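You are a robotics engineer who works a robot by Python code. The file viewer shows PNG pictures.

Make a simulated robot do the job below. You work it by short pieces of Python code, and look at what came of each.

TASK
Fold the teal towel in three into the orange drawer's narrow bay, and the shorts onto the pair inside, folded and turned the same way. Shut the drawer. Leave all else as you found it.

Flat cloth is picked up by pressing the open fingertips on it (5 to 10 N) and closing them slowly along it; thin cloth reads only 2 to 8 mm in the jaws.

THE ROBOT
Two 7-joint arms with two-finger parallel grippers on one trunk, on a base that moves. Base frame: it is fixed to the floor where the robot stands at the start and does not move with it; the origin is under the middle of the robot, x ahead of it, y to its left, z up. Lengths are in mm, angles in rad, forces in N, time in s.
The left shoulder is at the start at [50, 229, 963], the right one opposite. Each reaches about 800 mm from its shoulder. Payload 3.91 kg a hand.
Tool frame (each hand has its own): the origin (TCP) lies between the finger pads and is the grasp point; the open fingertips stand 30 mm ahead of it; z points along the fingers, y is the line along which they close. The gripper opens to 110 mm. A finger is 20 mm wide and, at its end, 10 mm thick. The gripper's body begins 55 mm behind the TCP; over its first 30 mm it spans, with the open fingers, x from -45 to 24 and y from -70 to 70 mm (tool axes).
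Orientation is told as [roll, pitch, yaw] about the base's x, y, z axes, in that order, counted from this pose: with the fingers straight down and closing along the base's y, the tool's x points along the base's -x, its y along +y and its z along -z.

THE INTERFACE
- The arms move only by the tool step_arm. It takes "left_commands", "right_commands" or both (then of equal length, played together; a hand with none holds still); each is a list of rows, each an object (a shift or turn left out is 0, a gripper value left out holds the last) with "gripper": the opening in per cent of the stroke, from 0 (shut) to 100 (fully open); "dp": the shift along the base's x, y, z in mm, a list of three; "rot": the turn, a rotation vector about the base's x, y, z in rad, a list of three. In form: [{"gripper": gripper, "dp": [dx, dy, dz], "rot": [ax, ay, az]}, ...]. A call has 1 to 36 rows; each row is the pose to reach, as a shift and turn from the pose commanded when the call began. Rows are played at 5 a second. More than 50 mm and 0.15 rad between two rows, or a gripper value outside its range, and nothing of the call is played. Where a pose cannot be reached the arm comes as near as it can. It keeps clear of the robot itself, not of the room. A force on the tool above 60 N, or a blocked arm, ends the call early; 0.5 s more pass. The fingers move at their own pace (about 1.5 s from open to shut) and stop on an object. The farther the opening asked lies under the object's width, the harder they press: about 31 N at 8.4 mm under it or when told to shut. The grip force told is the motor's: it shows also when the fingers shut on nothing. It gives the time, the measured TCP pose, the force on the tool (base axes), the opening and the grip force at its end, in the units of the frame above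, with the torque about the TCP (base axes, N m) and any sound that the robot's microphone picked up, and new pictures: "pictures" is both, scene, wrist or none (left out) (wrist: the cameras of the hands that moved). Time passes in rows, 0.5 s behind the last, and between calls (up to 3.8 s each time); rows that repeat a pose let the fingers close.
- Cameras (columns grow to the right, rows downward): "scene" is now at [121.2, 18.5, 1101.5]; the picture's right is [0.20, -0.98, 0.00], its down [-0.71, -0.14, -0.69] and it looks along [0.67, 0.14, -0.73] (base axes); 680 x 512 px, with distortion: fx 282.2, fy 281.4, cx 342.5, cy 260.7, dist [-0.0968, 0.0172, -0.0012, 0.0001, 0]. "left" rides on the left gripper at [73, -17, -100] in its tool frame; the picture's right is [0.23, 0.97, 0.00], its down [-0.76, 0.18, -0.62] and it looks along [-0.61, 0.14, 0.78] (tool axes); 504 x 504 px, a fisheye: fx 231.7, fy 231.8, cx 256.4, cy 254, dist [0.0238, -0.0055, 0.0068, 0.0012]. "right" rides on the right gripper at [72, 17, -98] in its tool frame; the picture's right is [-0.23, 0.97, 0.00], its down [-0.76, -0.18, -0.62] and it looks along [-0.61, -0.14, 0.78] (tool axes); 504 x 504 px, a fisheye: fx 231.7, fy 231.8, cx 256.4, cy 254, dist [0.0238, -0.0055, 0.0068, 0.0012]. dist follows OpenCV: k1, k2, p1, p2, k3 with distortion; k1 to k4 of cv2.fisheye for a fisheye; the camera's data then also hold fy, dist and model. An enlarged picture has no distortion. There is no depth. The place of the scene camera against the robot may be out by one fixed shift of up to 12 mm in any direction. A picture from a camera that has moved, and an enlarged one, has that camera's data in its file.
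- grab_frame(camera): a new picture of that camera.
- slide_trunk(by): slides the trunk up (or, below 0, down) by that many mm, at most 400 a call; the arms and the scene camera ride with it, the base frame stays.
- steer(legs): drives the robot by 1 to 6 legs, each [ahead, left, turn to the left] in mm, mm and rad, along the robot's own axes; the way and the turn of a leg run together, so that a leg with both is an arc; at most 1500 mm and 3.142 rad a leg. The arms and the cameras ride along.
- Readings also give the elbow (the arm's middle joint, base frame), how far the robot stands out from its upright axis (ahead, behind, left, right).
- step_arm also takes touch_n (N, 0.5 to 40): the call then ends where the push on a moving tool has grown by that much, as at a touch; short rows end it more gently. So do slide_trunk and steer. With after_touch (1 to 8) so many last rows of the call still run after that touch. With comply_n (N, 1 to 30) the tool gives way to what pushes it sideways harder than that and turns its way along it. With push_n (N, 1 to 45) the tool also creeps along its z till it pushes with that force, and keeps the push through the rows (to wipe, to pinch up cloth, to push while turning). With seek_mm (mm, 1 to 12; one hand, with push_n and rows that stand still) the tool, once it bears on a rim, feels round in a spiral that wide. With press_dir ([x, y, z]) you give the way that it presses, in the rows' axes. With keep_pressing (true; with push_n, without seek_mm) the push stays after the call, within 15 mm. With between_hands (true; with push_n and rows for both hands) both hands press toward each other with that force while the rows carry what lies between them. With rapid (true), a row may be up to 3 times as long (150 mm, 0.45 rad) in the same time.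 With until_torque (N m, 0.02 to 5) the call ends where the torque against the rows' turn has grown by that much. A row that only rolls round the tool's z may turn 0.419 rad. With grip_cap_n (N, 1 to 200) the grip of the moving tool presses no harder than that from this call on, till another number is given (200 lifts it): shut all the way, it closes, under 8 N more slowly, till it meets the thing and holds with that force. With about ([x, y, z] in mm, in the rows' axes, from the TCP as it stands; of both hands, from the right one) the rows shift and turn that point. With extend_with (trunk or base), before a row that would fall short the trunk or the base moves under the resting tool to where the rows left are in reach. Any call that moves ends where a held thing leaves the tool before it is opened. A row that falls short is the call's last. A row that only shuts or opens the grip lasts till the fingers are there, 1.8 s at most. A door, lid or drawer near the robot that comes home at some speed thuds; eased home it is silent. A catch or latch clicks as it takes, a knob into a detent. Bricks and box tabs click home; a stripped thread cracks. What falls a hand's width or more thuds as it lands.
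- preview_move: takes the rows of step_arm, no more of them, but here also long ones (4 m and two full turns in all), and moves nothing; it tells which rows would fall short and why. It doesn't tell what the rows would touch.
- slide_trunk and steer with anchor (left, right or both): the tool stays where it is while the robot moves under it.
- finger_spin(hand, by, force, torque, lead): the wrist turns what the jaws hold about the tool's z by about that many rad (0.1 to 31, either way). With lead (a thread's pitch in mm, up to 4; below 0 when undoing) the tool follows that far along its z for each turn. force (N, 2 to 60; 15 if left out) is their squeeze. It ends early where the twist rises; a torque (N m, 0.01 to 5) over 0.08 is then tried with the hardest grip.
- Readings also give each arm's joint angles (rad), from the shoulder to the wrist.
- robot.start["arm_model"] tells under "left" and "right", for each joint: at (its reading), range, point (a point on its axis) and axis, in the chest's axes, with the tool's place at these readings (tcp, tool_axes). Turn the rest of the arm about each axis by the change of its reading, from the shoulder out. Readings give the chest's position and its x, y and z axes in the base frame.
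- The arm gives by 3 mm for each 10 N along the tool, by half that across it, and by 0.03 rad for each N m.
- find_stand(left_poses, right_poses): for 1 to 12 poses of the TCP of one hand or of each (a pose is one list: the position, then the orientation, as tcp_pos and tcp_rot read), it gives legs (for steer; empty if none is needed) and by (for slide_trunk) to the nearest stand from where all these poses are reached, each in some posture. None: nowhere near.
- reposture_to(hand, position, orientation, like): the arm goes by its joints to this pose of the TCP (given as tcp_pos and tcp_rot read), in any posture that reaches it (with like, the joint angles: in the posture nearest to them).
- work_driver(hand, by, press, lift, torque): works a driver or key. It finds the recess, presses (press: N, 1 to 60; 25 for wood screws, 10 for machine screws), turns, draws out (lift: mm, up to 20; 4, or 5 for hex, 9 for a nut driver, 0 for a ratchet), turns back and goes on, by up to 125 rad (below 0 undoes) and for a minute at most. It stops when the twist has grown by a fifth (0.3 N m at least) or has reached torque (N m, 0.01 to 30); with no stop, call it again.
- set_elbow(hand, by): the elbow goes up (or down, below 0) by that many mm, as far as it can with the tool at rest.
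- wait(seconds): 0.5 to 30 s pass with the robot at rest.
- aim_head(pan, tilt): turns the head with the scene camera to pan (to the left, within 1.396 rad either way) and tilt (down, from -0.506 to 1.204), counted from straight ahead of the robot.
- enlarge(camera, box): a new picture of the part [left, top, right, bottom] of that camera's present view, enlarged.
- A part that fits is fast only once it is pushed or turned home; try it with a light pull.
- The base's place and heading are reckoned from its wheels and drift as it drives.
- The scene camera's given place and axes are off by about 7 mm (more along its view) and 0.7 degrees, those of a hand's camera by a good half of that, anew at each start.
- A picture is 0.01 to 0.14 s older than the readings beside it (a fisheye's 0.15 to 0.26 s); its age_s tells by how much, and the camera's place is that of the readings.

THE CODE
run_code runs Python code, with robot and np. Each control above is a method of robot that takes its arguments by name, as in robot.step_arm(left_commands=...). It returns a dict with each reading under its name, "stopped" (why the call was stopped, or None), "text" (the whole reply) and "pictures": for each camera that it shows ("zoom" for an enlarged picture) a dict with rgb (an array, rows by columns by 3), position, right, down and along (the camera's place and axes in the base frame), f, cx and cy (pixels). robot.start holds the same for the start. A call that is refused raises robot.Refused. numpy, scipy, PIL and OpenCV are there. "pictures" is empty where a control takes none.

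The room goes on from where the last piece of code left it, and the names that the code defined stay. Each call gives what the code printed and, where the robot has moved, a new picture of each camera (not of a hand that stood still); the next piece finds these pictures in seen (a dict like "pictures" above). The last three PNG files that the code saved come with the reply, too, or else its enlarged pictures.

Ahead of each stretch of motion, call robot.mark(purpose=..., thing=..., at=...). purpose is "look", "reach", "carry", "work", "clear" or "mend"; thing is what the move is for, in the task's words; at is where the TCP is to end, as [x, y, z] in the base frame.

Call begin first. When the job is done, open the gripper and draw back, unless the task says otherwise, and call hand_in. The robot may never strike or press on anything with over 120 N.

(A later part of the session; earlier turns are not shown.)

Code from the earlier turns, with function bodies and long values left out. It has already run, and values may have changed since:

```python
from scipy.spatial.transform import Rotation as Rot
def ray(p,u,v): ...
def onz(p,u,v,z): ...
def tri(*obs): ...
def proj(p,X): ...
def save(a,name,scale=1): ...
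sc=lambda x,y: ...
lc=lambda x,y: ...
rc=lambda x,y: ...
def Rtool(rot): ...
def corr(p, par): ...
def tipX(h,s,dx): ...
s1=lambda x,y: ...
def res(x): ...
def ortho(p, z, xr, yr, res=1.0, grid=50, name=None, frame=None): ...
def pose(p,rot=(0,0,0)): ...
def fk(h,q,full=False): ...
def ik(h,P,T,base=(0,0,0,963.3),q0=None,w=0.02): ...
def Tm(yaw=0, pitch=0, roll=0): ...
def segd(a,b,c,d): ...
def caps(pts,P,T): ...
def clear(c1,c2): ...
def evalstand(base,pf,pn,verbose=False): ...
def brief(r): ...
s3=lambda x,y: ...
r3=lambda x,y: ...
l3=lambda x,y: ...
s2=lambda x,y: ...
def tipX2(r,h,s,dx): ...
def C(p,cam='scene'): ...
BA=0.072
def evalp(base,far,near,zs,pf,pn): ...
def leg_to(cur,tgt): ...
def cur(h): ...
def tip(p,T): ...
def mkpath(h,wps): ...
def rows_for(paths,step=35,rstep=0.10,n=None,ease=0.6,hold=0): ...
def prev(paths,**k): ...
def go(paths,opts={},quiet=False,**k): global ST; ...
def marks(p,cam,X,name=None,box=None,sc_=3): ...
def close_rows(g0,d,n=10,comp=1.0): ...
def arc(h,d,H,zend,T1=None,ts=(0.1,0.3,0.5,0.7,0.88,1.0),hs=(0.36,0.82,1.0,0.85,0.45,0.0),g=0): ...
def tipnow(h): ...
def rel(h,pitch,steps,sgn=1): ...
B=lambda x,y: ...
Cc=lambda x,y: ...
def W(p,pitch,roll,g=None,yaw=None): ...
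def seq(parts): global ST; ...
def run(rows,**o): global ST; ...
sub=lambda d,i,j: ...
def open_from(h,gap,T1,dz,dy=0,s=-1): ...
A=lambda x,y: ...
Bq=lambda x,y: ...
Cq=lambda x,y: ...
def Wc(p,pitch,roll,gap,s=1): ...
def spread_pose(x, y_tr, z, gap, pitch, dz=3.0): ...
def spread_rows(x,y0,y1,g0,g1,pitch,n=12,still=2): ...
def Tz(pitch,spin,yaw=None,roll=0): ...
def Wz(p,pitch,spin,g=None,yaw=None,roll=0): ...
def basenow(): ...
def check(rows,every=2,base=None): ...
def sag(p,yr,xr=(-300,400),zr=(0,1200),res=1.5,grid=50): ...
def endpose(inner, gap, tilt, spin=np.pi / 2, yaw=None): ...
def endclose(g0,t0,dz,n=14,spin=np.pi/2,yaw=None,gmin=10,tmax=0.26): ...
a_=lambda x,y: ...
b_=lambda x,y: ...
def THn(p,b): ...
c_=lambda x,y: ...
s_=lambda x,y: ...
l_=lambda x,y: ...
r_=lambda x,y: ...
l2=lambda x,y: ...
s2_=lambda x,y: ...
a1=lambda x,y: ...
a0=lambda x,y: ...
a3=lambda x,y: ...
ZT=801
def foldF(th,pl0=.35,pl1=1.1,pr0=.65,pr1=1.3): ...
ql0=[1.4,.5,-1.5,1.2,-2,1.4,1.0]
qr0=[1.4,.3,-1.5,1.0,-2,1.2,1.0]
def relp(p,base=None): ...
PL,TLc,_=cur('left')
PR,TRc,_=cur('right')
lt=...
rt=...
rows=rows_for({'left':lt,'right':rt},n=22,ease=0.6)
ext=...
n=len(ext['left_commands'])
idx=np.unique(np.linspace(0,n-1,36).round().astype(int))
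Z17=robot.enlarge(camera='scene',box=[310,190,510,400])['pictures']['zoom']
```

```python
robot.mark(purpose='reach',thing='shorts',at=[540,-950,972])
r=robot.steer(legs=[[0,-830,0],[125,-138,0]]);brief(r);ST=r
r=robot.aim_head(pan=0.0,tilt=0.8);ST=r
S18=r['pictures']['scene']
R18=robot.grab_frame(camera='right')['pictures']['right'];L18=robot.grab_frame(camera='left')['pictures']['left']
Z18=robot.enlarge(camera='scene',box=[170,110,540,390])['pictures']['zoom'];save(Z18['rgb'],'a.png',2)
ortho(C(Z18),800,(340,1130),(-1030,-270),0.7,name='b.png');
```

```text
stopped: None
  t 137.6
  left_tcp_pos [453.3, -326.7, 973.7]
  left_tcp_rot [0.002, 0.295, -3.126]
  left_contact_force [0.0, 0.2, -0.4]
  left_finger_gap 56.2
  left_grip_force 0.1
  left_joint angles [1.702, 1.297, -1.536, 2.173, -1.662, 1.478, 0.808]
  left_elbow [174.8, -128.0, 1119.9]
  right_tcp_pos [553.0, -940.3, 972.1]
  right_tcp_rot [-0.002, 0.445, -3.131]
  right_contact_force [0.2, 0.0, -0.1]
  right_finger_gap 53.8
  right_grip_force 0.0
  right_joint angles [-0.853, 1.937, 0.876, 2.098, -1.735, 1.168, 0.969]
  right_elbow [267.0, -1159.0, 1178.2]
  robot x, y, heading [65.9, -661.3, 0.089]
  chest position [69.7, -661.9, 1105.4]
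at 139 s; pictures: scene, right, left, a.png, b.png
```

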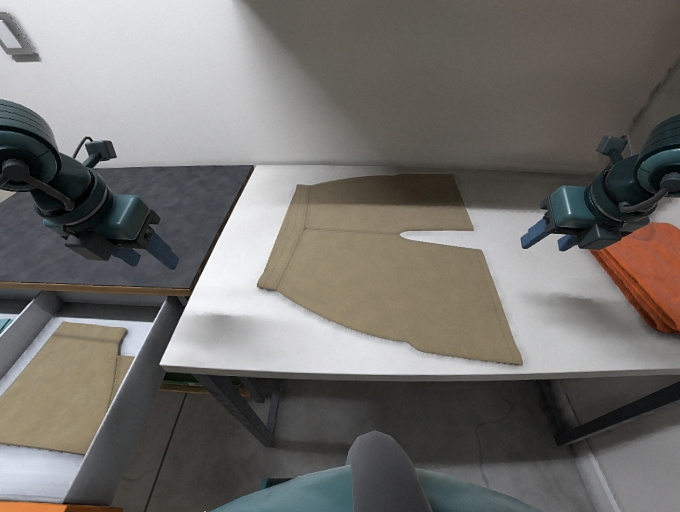

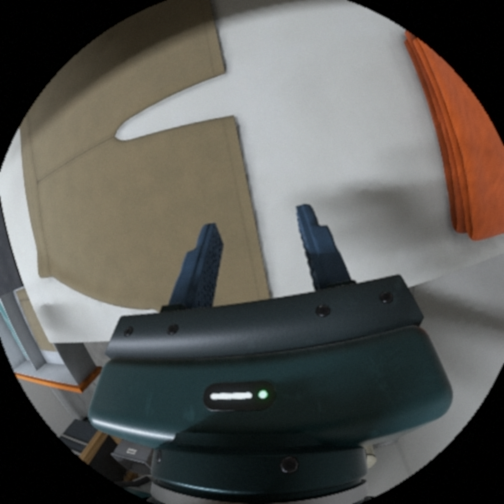

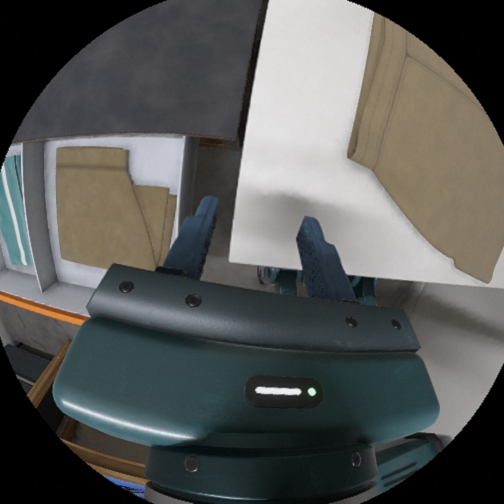

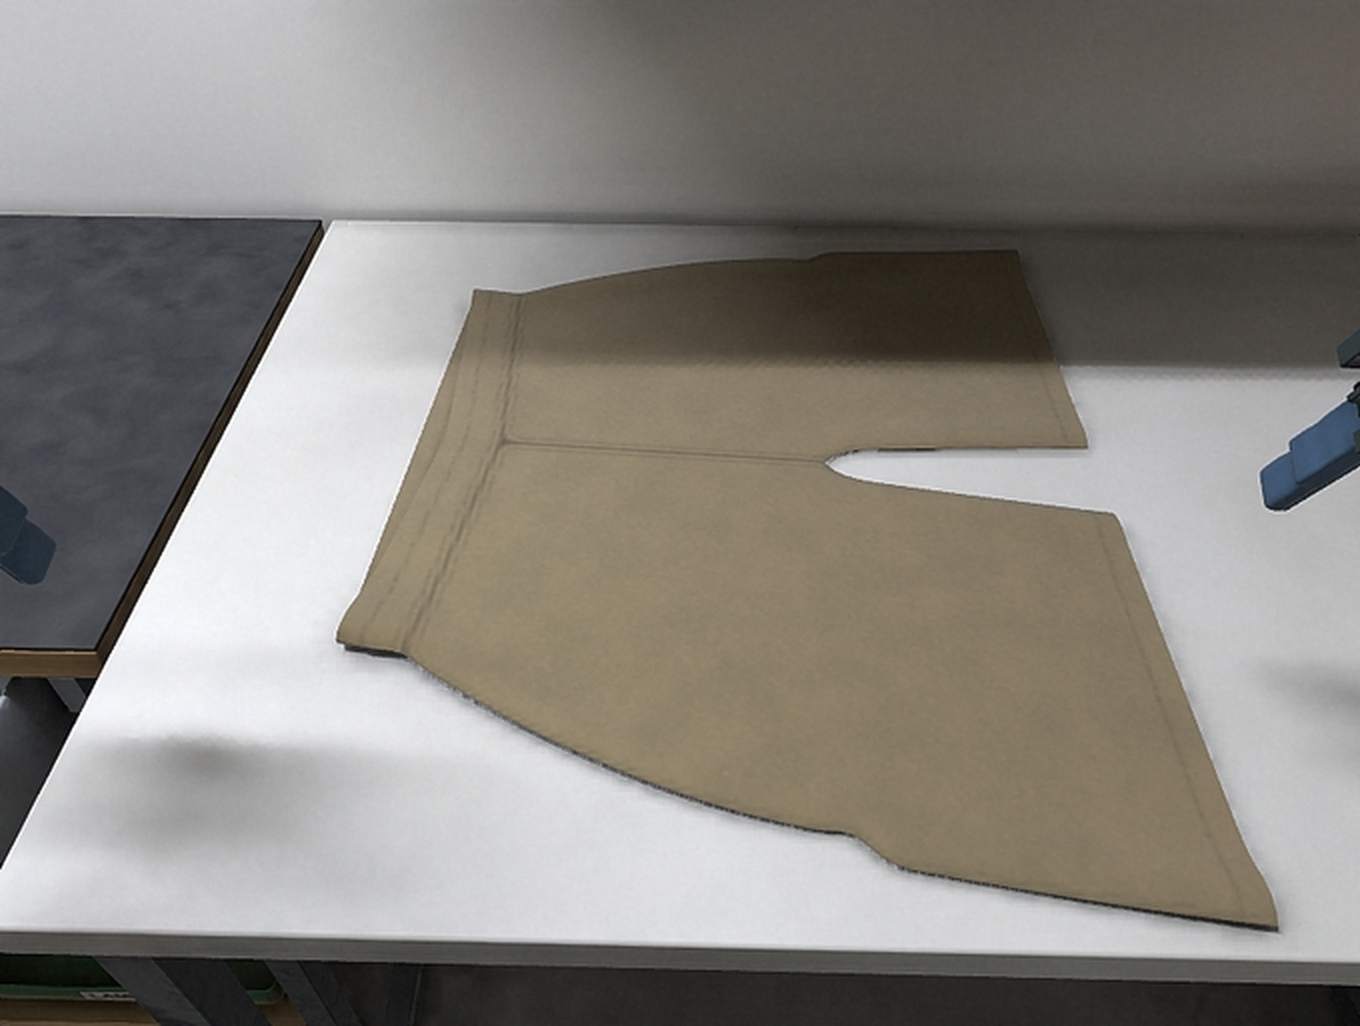

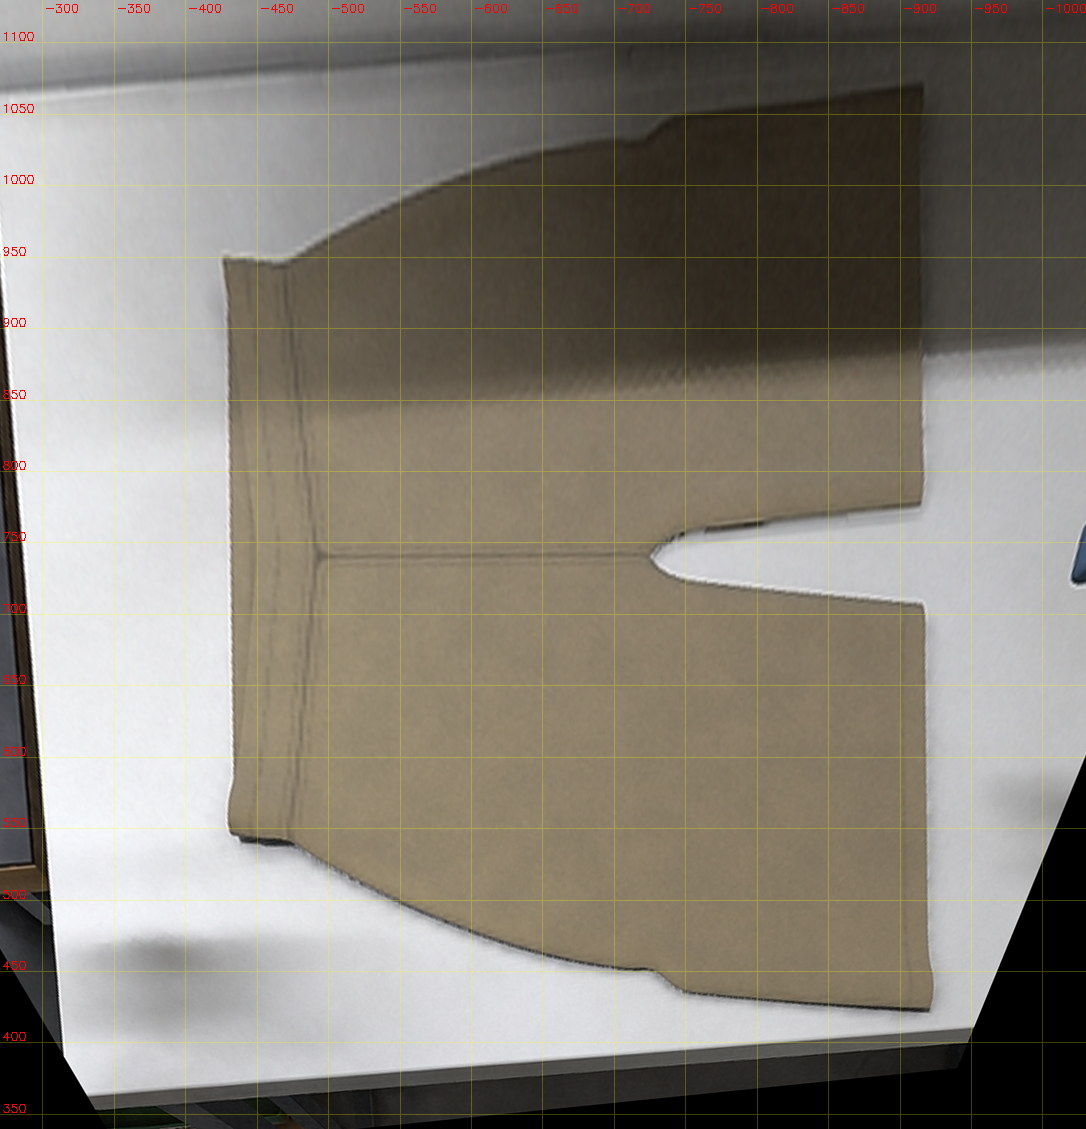

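```python
zr=robot.enlarge(camera='right',box=[90,20,280,190])['pictures']['zoom'];save(zr['rgb'],'a.png',2)
zl2=robot.enlarge(camera='left',box=[330,20,470,200])['pictures']['zoom'];save(zl2['rgb'],'b.png',2)
Z19=robot.enlarge(camera='scene',box=[385,160,505,265])['pictures']['zoom'];save(255*(Z19['rgb']/255.)**.7,'c.png',2)
```

```text
at 139 s; pictures: a.png, b.png, c.png
```

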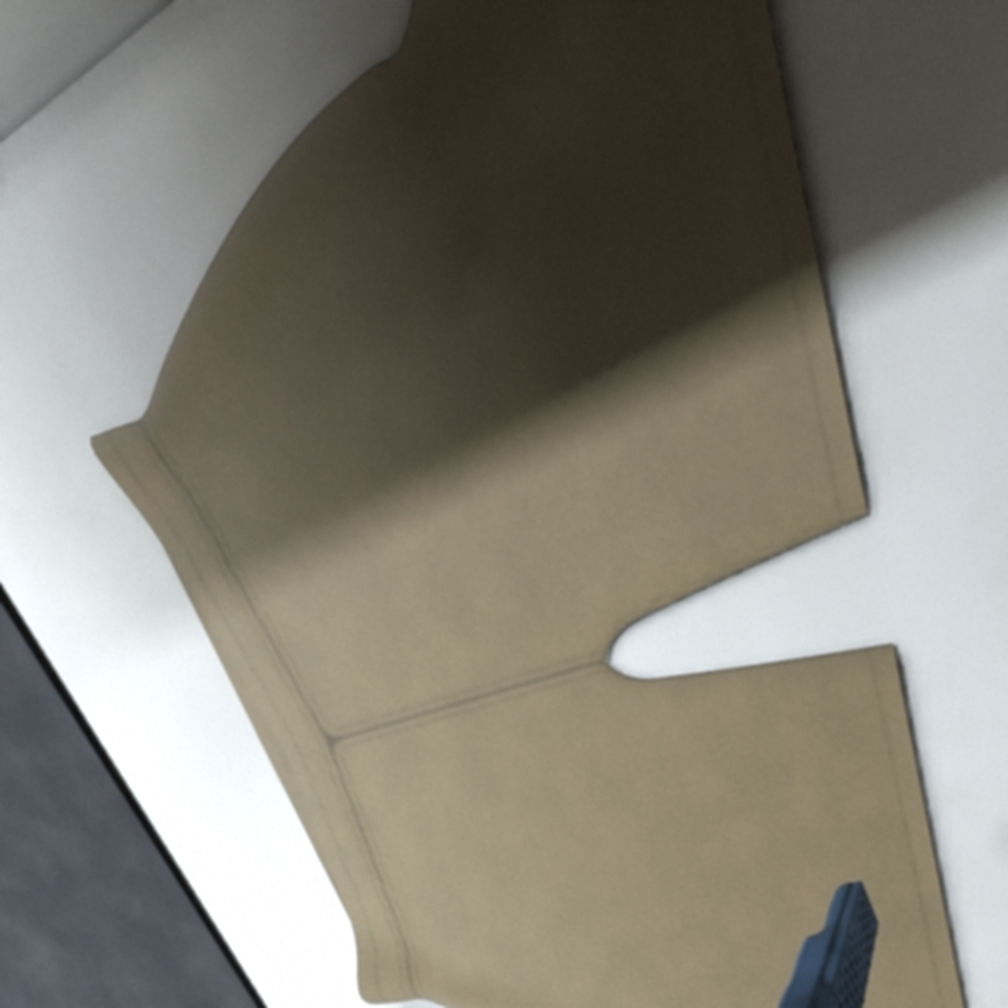

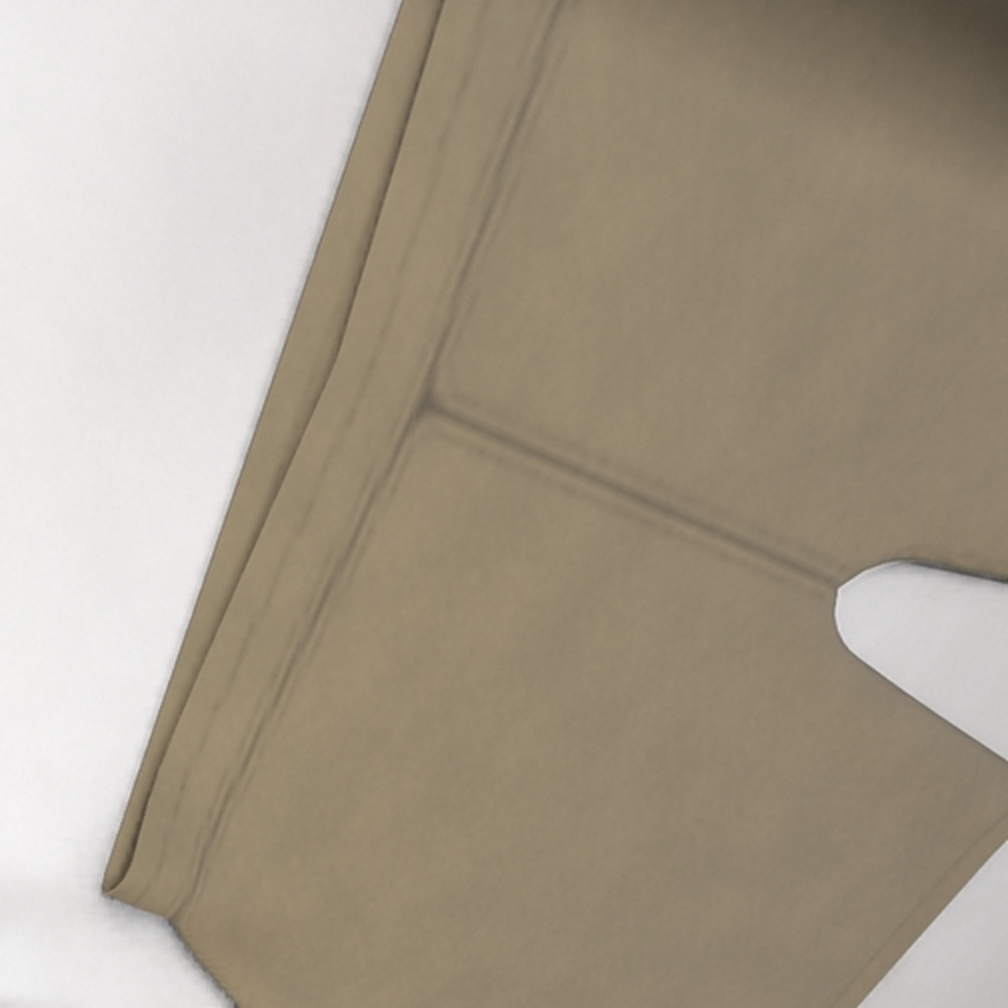

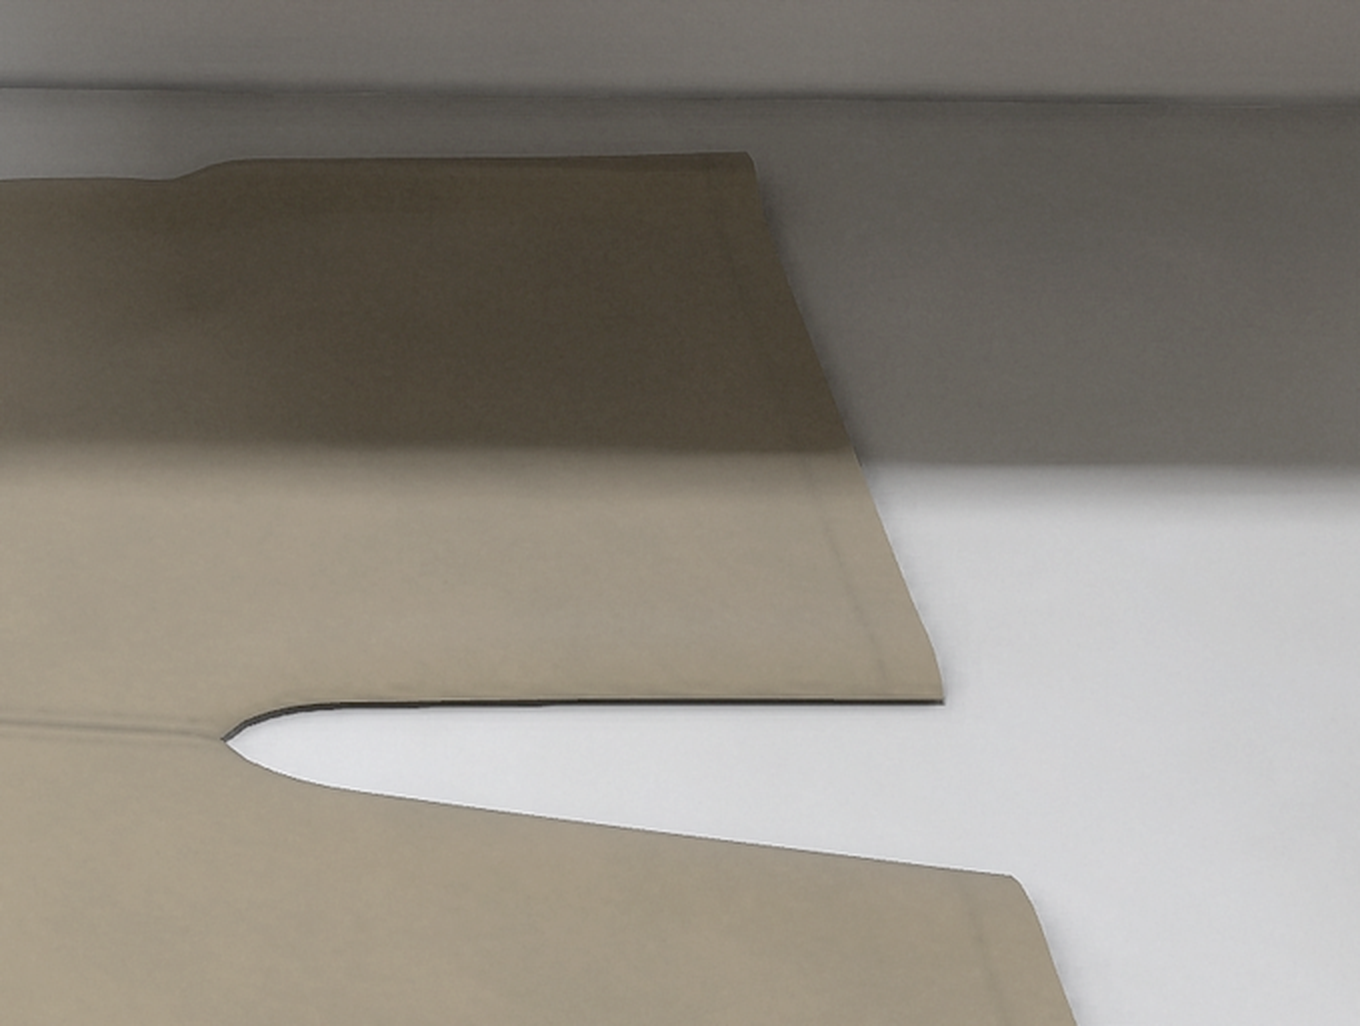

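```python
s_=lambda x,y:(C(Z18),x/2-.25,y/2-.25);r_=lambda x,y:(C(zr,'right'),x/2-.25,y/2-.25);l_=lambda x,y:(C(zl2,'left'),x/2-.25,y/2-.25);q_=lambda x,y:(C(Z19),x/2-.25,y/2-.25)
print('seam T',tri(s_(505,443),r_(331,740),l_(425,406)),tri(r_(331,740),l_(425,406)))
print('crotch',tri(q_(222,740),r_(608,661),l_(838,590)))
print('far inner hem',tri(q_(943,700),r_(867,515)));print('near inner hem',tri(q_(1012,876),r_(894,645)))
print('far waist',tri(s_(475,290),r_(91,439)));print('far waist seam',tri(s_(524,294),r_(143,419)))
print('near waist seam',tri(s_(408,657),l_(171,919)))
print('table corner',tri((C(S18),159.5,364),(C(L18,'left'),229.5,262)))
for z in (800,806): print('far hem corner',onz(*q_(749,153),z),'table edge',onz(*s_(100,934),z-6),onz(*s_(1300,962),z-6),'wall',onz(*q_(750,95),z-6))
def ikm(h,P,T,base,seeds):
    best=None
    for s in seeds:
        o=ik(h,P,T,base,s,w=0.003)
        if best is None or o[1]+100*o[2]<best[1]+100*best[2]-.5: best=o
    return best
seeds=[[1.4,.9,-1.5,2.1,-2.3,1.3,1.4],[0.6,1.0,-1.0,2.2,-2.6,1.0,1.0],[2.0,1.0,-2.0,2.0,-2.4,1.0,1.6]]
for bx in (20,-40,-100):
  for pl,pr in ((.8,.9),(1.0,1.1),(1.1,1.3)):
    L=Wz((560,-478,825),pl,np.pi,yaw=0);R=Wz((442,-865,825),pr,-np.pi,yaw=0);b=(bx,-675,BA,1104)
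    o1=ikm('left',L[0],L[1],b,seeds);o2=ikm('right',R[0],R[1],b,seeds);print(bx,pl,pr,o1[1],o1[0].round(2),o2[1],o2[0].round(2),o2[3][3].round())
```

```text
seam T (array([ 736.8, -498.4,  800.6]), [3.3, 2.3, 1.9]) (array([ 737. , -501. ,  799.7]), [0.2, 0.2])
crotch (array([ 738.7, -729.1,  799.4]), [4.0, 3.7, 2.6])
far inner hem (array([ 777.8, -918.8,  794.3]), [3.4, 3.4])
near inner hem (array([ 706.3, -919.3,  796.6]), [4.2, 4.2])
far waist (array([ 938.9, -429.8,  803.4]), [1.5, 1.5])
far waist seam (array([ 939.1, -473. ,  802. ]), [1.5, 1.5])
near waist seam (array([ 535.1, -478.9,  805.9]), [0.3, 0.3])
table corner (array([ 362.6, -319.8,  803. ]), [0.2, 0.2])
far hem corner [1070.392 -916.871  800.   ] table edge [ 368.153 -374.332  794.   ] [ 411.22  -928.545  794.   ] wall [1125.606 -928.69   794.   ]
far hem corner [1058.567 -913.091  806.   ] table edge [ 365.954 -377.917  800.   ] [ 408.44  -924.658  800.   ] wall [1113.197 -924.801  800.   ]
20 0.8 0.9 0.0 [ 1.27  0.8  -1.63  1.96 -2.67  1.14  1.38] 8.9 [ 1.89  0.72 -2.54  2.47 -2.83  1.39  2.23] [  334. -1078.  1163.]
20 1.0 1.1 5.0 [ 1.91  0.43 -2.54  2.   -2.83  1.01  2.25] 10.7 [-0.48 -0.37  0.18  2.44 -2.83  0.85 -0.54] [ -37. -799.  837.]
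20 1.1 1.3 10.6 [ 1.89  0.38 -2.54  1.99 -2.83  1.12  2.3 ] 1.9 [-0.57 -0.37  0.09  2.37 -2.83  0.51 -0.58] [ -62. -799.  850.]
-40 0.8 0.9 0.0 [ 1.3   0.69 -1.61  1.72 -2.58  1.03  1.27] 4.4 [ 1.92  0.73 -2.54  2.3  -2.83  1.19  2.16] [  269. -1082.  1170.]
-40 1.0 1.1 2.0 [ 1.76  0.51 -2.35  1.77 -2.83  0.88  2.03] 17.4 [ 1.86  0.56 -2.54  2.28 -2.83  1.43  2.33] [  299. -1035.  1166.]
-40 1.1 1.3 7.3 [ 1.86  0.34 -2.54  1.77 -2.83  0.94  2.27] 4.1 [-0.33 -0.37  0.17  2.23 -2.83  0.59 -0.6 ] [ -57. -796.  823.]
-100 0.8 0.9 0.0 [ 1.33  0.56 -1.61  1.43 -2.48  0.91  1.14] 0.8 [ 1.81  0.8  -2.38  2.1  -2.83  1.06  2.  ] [  205. -1095.  1144.]
-100 1.0 1.1 0.0 [ 1.33  0.59 -1.73  1.51 -2.83  0.85  1.47] 12.8 [ 1.89  0.57 -2.54  2.1  -2.83  1.22  2.26] [  236. -1040.  1171.]
-100 1.1 1.3 4.4 [ 1.8   0.28 -2.54  1.51 -2.83  0.76  2.25] 5.2 [-0.11 -0.37  0.24  2.06 -2.83  0.62 -0.63] [ -53. -793.  813.]
at 139 s; pictures: none, as the robot has not moved
```

```python
ZT=799
bnow=basenow();bfin=(262,-680,0.075,bnow[3])
def carryback(P,T):
    Rf=Rot.from_euler('z',bnow[2]-bfin[2]).as_matrix()
    return np.array([bnow[0],bnow[1],0])+Rf@(P-[bfin[0],bfin[1],0]),Rf@T
PRp,TRp=carryback(*Wz((995,-893,885),.7,-np.pi,yaw=0)[:2]);PLp,TLp=carryback(*Wz((890,-450,880),.35,np.pi,yaw=0)[:2])
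qn,e,er,_=ik('right',PRp,TRp,bnow,[1.45,.55,-1.5,1.2,-2.1,1.0,.8]);print(PRp,qn,e)
q0=np.array(ST['right_joint angles'])
for f in np.linspace(0,1,9):
    p,t,pts_=fk('right',q0+(qn-q0)*f,True);W_=lambda v:(Rot.from_euler('z',bnow[2]).apply(v)+[bnow[0],bnow[1],bnow[3]]).round()
    print(f,W_(p+30*t[:,2]),W_(pts_[5]),W_(pts_[3]))
def rpy(T): return Rot.from_matrix(T@np.diag([-1,1,-1.])).as_euler('xyz').tolist()
print(rpy(TRp),ST['right_tcp_rot'])
```

```text
[ 786.485 -864.988  907.945] [ 1.44   0.638 -1.514  1.194 -2.139  0.972  0.793] 0.0
0.0 [ 567. -940.  945.] [ 472. -941. 1144.] [  268. -1159.  1178.]
0.125 [  583. -1041.   949.] [  477. -1026.  1141.] [  220. -1181.  1158.]
0.25 [  584. -1111.   924.] [  475. -1093.  1115.] [  191. -1192.  1118.]
0.375 [  591. -1135.   877.] [  482. -1127.  1068.] [  188. -1190.  1068.]
0.5 [  615. -1113.   828.] [  507. -1121.  1019.] [  211. -1176.  1022.]
0.625 [  656. -1054.   795.] [  548. -1078.   986.] [  257. -1151.   994.]
0.75 [ 705. -980.  792.] [  595. -1011.   980.] [  314. -1117.   992.]
0.875 [ 755. -912.  821.] [ 636. -936. 1004.] [  370. -1075.  1019.]
1.0 [ 806. -865.  885.] [ 664. -867. 1053.] [  413. -1031.  1072.]
[0.0, 0.7000000000000002, -3.127592653589793] [-0.002, 0.445, -3.131]
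at 139 s; pictures: none, as the robot has not moved
```

```python
r=robot.grab_frame(camera='scene')
p=r['pictures']['scene']
save(p['rgb'],'scene.png',2)
print(ST.keys())
```

```text
dict_keys(['stopped', 'text', 't', 'left_tcp_pos', 'left_tcp_rot', 'left_contact_force', 'left_ft_torque', 'left_finger_gap', 'left_grip_force', 'left_joint angles', 'left_elbow', 'right_tcp_pos', 'right_tcp_rot', 'right_contact_force', 'right_ft_torque', 'right_finger_gap', 'right_grip_force', 'right_joint angles', 'right_elbow', 'trunk travel left (down, up)', 'robot x, y, heading', 'stands out', 'chest position', 'chest axes', 'head pan, tilt', 'pictures'])
at 139 s; pictures: scene.png
```

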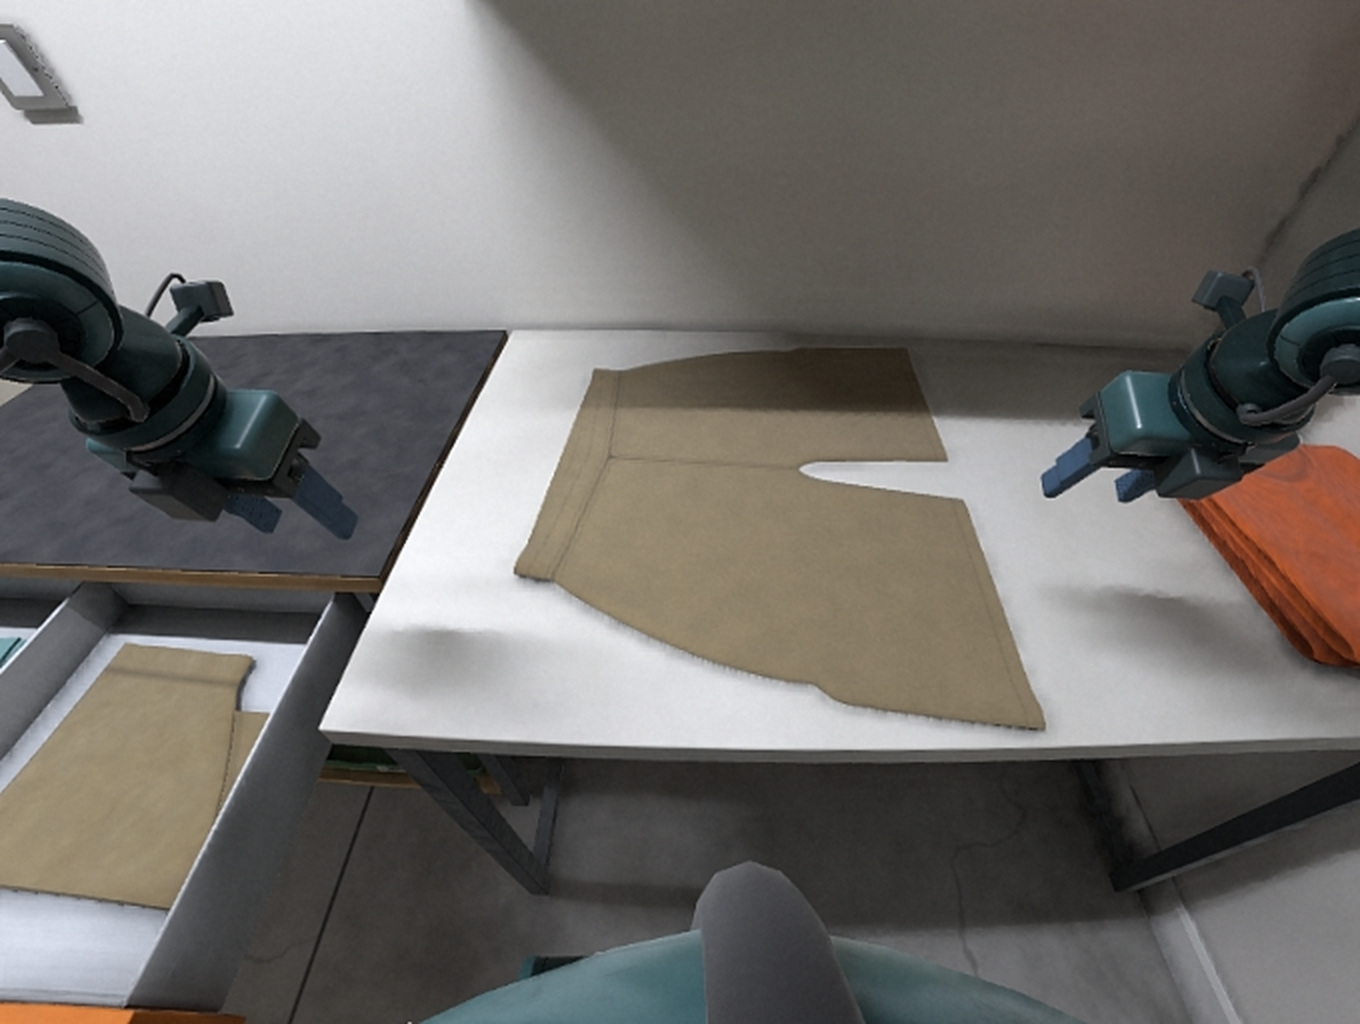

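```python
am=robot.start['arm_model']
for j in am['right']['joints'] if 'joints' in am['right'] else am['right']:
    print(j)
print(ST['trunk travel left (down, up)'],ST['stands out'],ST['chest position'],ST['right_elbow'],ST['left_elbow'])
z=robot.enlarge(camera='scene',box=[240,150,540,376])['pictures']['zoom']
o=ortho(z,802,(380,1130),(-1000,-350),0.6,grid=50,name='o.png')
```

```text
at
range
point
axis
slides
tcp
tool_axes
[-325.0, 178.0] [500.0, 300.0, 580.0, 580.0] [69.9, -662.0, 1105.4] [267.0, -1159.9, 1178.0] [176.0, -129.0, 1120.1]
at 139 s; pictures: o.png
```

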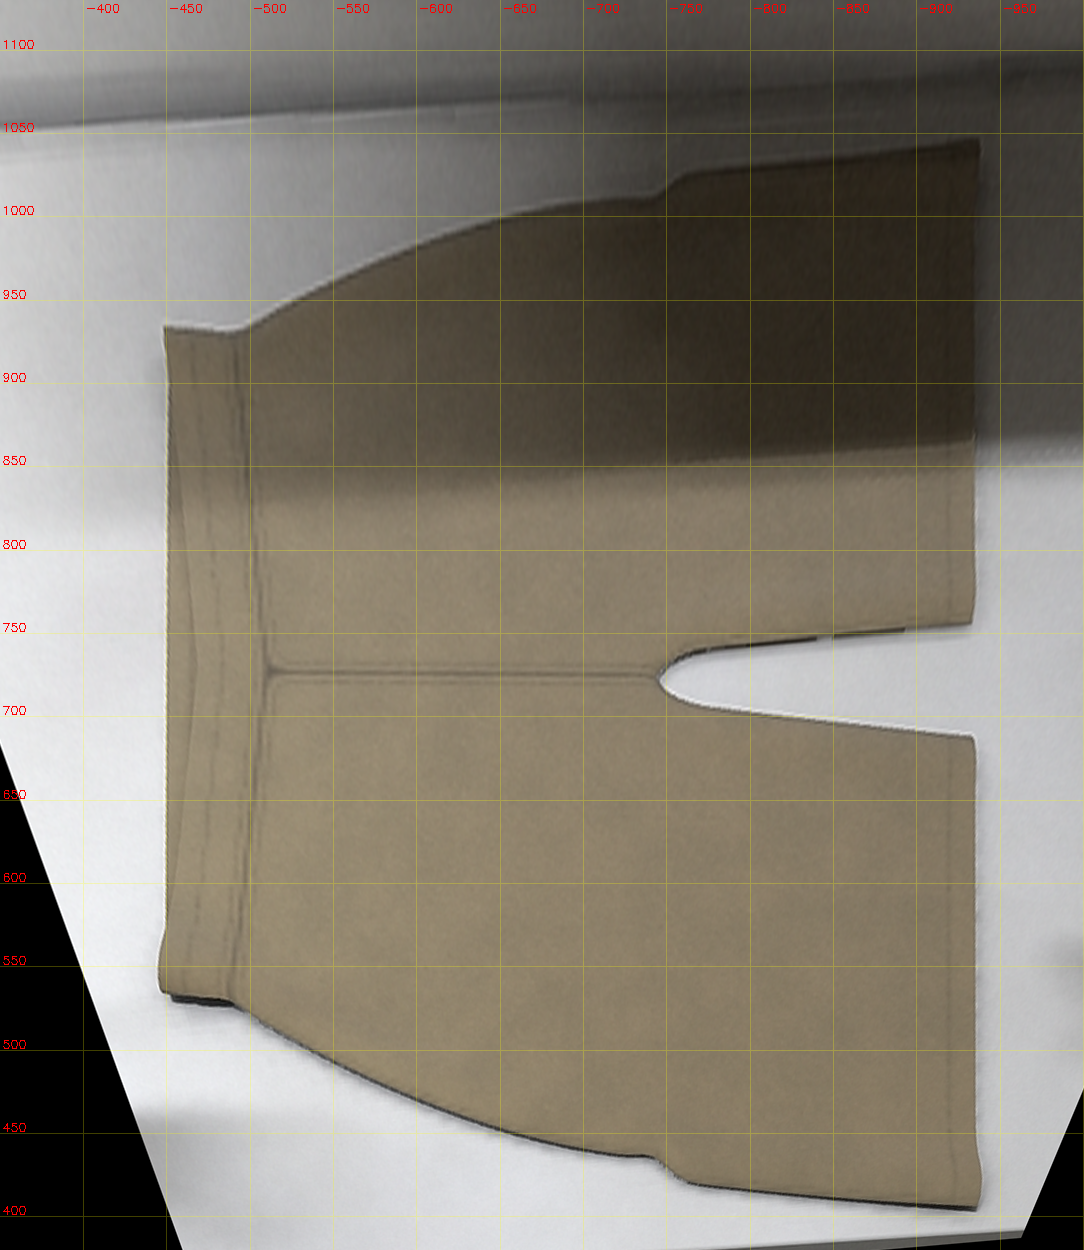

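```python
print(am['right']['range']); print(am['left']['range'])
zc=C(z)
print(np.round(z['position'],1),np.round(zc['position'],1),z['along'],zc['along'])
o=ortho(zc,802,(380,1130),(-1000,-350),0.6,grid=50,name='o.png')
```

```text
[[-1.15192, 2.96706], [-0.40143, 2.56563], [-2.56563, 2.56563], [0.03491, 2.51327], [-2.86234, 2.86234], [-2.00713, 2.00713], [-3.00197, 3.00197]]
[[-1.15192, 2.96706], [-0.40143, 2.56563], [-2.56563, 2.56563], [0.03491, 2.51327], [-2.86234, 2.86234], [-2.00713, 2.00713], [-3.00197, 3.00197]]
[ 193.5 -651.3 1245.3] [ 205.  -640.2 1239.1] [ 0.695  0.06  -0.717] [ 0.7    0.07  -0.711]
at 139 s; pictures: o.png
```

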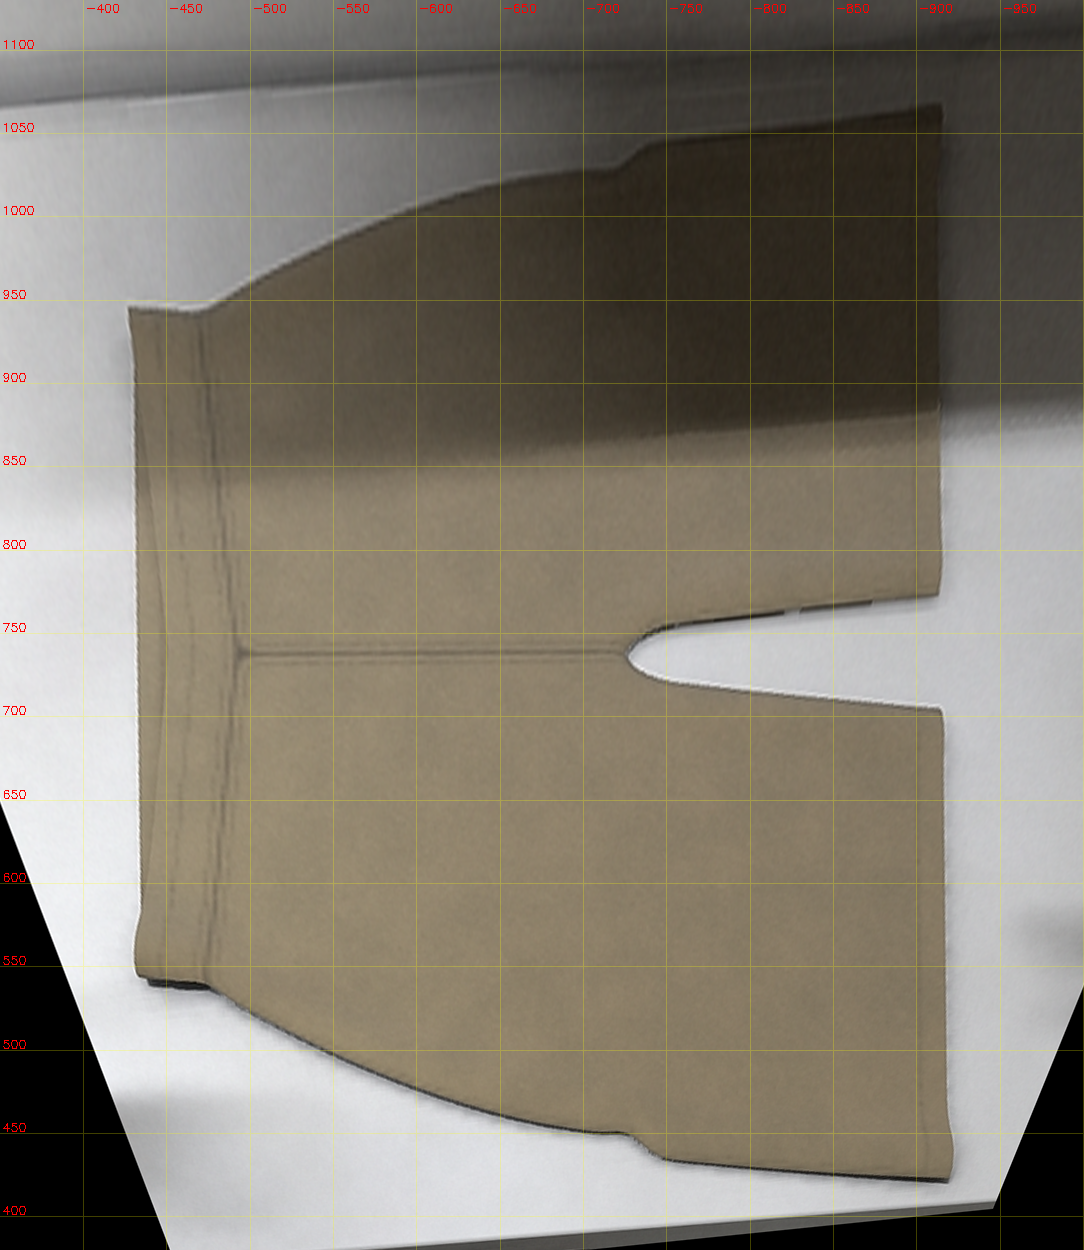

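```python
print(basenow())
B2=(262,-680,0.075)
# poses relative to the future stand, expressed for the present stand
def to_now(P,T,B):
    b=basenow(); dh=b[2]-B[2]
    Rz=np.array([[np.cos(dh),-np.sin(dh),0],[np.sin(dh),np.cos(dh),0],[0,0,1]])
    P=np.array(P,float); d=P-np.array([B[0],B[1],0])
    return Rz@d+np.array([b[0],b[1],0]), Rz@T
R1=Wz((1045,-894,799+8),0.75,-np.pi,49,yaw=0)
L1=Wz((927,-452,799+5),0.35,np.pi,49,yaw=0)
R0=Wz((1020,-894,880),0.75,-np.pi,49,yaw=0)
L0=Wz((915,-452,880),0.35,np.pi,49,yaw=0)
f=lambda w:(*to_now(w[0],w[1],B2),w[2])
rows=rows_for({'left':[f(L0),f(L1)],'right':[f(R0),f(R1)]})
print({k:len(v) for k,v in rows.items()})
r=robot.preview_move(**rows); print(r['text'])
check(rows,1)
```

```text
(69.9, -662.0, 0.089, 1105.4)
{'left_commands': 12, 'right_commands': 12}
right hand would fall short: row 7, 8, 9, 10, 11, 12 (row 7: joint 1, 2 at its end (1 is at the shoulder); short by 21.0 mm and 0.017 rad; another posture of the arm reaches the last pose; with extend_with the robot looks for a place from which the rows are in reach)
0  l [ 477. -337.  973.] e=0.0 el=[ 200. -136. 1122.] r [ 575. -933.  972.] e=0.0 el=[  284. -1149.  1186.] clear 338
1  l [ 510. -350.  972.] e=0.0 el=[ 233. -149. 1124.] r [ 605. -923.  971.] e=0.0 el=[  307. -1132.  1194.] clear 338
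2  l [ 549. -366.  969.] e=0.0 el=[ 267. -168. 1125.] r [ 641. -911.  967.] e=0.0 el=[  332. -1112.  1198.] clear 338
3  l [ 588. -383.  964.] e=0.0 el=[ 299. -192. 1124.] r [ 678. -898.  961.] e=0.0 el=[  356. -1089.  1197.] clear 338
4  l [ 626. -398.  956.] e=0.0 el=[ 326. -218. 1122.] r [ 715. -887.  953.] e=0.0 el=[  379. -1061.  1199.] clear 338
5  l [ 658. -410.  946.] e=0.0 el=[ 348. -243. 1117.] r [ 748. -877.  941.] e=1.3 el=[  397. -1028.  1207.] clear 338
6  l [ 684. -419.  933.] e=0.0 el=[ 363. -265. 1111.] r [ 776. -870.  928.] e=23.0 el=[  397. -1029.  1206.] clear 338
7  l [ 701. -424.  919.] e=0.0 el=[ 373. -282. 1103.] r [ 798. -867.  913.] e=43.3 el=[  397. -1030.  1205.] clear 338
8  l [ 711. -425.  904.] e=0.0 el=[ 377. -291. 1096.] r [ 814. -866.  898.] e=61.0 el=[  397. -1030.  1204.] clear 338
9  l [ 717. -425.  879.] e=0.0 el=[ 381. -300. 1083.] r [ 825. -865.  873.] e=81.3 el=[  397. -1031.  1204.] clear 338
10  l [ 721. -425.  851.] e=0.0 el=[ 382. -307. 1070.] r [ 832. -865.  847.] e=100.3 el=[  396. -1032.  1203.] clear 338
11  l [ 721. -425.  832.] e=0.0 el=[ 383. -311. 1060.] r [ 835. -865.  829.] e=113.3 el=[  396. -1032.  1203.] clear 338
at 139 s; pictures: scene
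```

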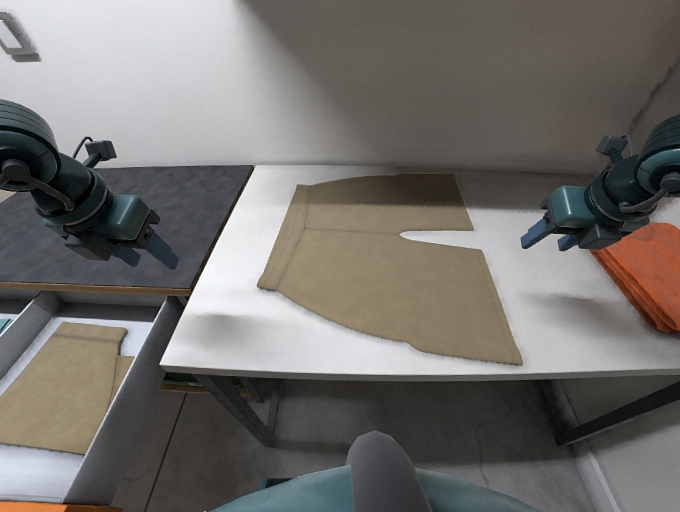

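```python
qc=np.array(ST['right_joint angles']); b=basenow()
print(qc, fk('right',qc)[0] if isinstance(fk('right',qc),tuple) else fk('right',qc))
out=fk('right',qc,True); print(type(out),[np.shape(x) for x in out])
print(ik('right',*Wz((700,-890,950),0.6,-np.pi,49,yaw=0)[:2],b,np.array([1.44,0.638,-1.514,1.194,-2.139,0.972,0.793])))
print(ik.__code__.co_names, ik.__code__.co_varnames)
```

```text
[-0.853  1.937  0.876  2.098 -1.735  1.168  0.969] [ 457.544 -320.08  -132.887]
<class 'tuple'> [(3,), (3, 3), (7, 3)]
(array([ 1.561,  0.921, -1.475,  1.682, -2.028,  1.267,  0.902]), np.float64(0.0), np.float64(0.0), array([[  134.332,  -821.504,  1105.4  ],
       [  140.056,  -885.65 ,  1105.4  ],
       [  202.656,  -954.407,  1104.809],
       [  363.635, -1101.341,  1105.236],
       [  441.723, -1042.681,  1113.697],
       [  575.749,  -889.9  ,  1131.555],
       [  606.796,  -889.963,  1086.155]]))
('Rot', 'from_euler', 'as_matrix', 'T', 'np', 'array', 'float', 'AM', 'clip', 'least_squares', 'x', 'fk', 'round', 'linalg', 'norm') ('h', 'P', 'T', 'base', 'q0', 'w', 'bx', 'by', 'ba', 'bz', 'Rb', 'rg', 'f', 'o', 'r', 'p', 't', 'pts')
at 139 s; pictures: none, as the robot has not moved
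```

```python
def fkw(h,q,b):
    p,t,pts=fk(h,q,True)
    c,s=np.cos(b[2]),np.sin(b[2]); Rb=np.array([[c,-s,0],[s,c,0],[0,0,1]]); o=np.array([b[0],b[1],b[3]])
    return Rb@p+o,Rb@t,(Rb@pts.T).T+o
P,T,pts=fkw('right',qc,b); print(P,pts[3])
res=[]
for tip in [(640,-900,950),(700,-900,960),(760,-890,960),(800,-880,940),(760,-890,1000),(700,-900,1020),(800,-880,1000)]:
  for j1 in [0.8,1.2,1.6,2.0]:
    w=Wz(tip,0.7,-np.pi,49,yaw=0)
    q0=np.array([j1,0.9,-1.5-(j1-1.5),1.6,-2.0,1.2,0.9])
    q,e1,e2,_=ik('right',w[0],w[1],b,q0)
    tips=[];els=[]
    for s in np.linspace(0,1,21):
        P,T,pts=fkw('right',qc+(q-qc)*s,b); tips.append(P+30*T[:,2]); els.append(pts[3])
    tips=np.array(tips);els=np.array(els)
    print(tip,j1,np.round(q,2),e1,'minz',tips[:,2].min().round(),'ymin',tips[:,1].min().round(),'len',np.linalg.norm(np.diff(tips,axis=0),axis=1).sum().round(),'elz',els[:,2].min().round(),els[-1].round())
```

```text
[ 554.083 -940.146  972.513] [  267.833 -1159.283  1178.277]
Traceback (most recent call last):
  File "code84", line 9, in <module>
    w=Wz(tip,0.7,-np.pi,49,yaw=0)
  File "code42", line 6, in Wz
    T=Tz(pitch,spin,yaw,roll);return (tip(p,T),T,g)
                                      ~~~^^^^^
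TypeError: 'tuple' object is not callable
at 139 s; pictures: none, as the robot has not moved
```

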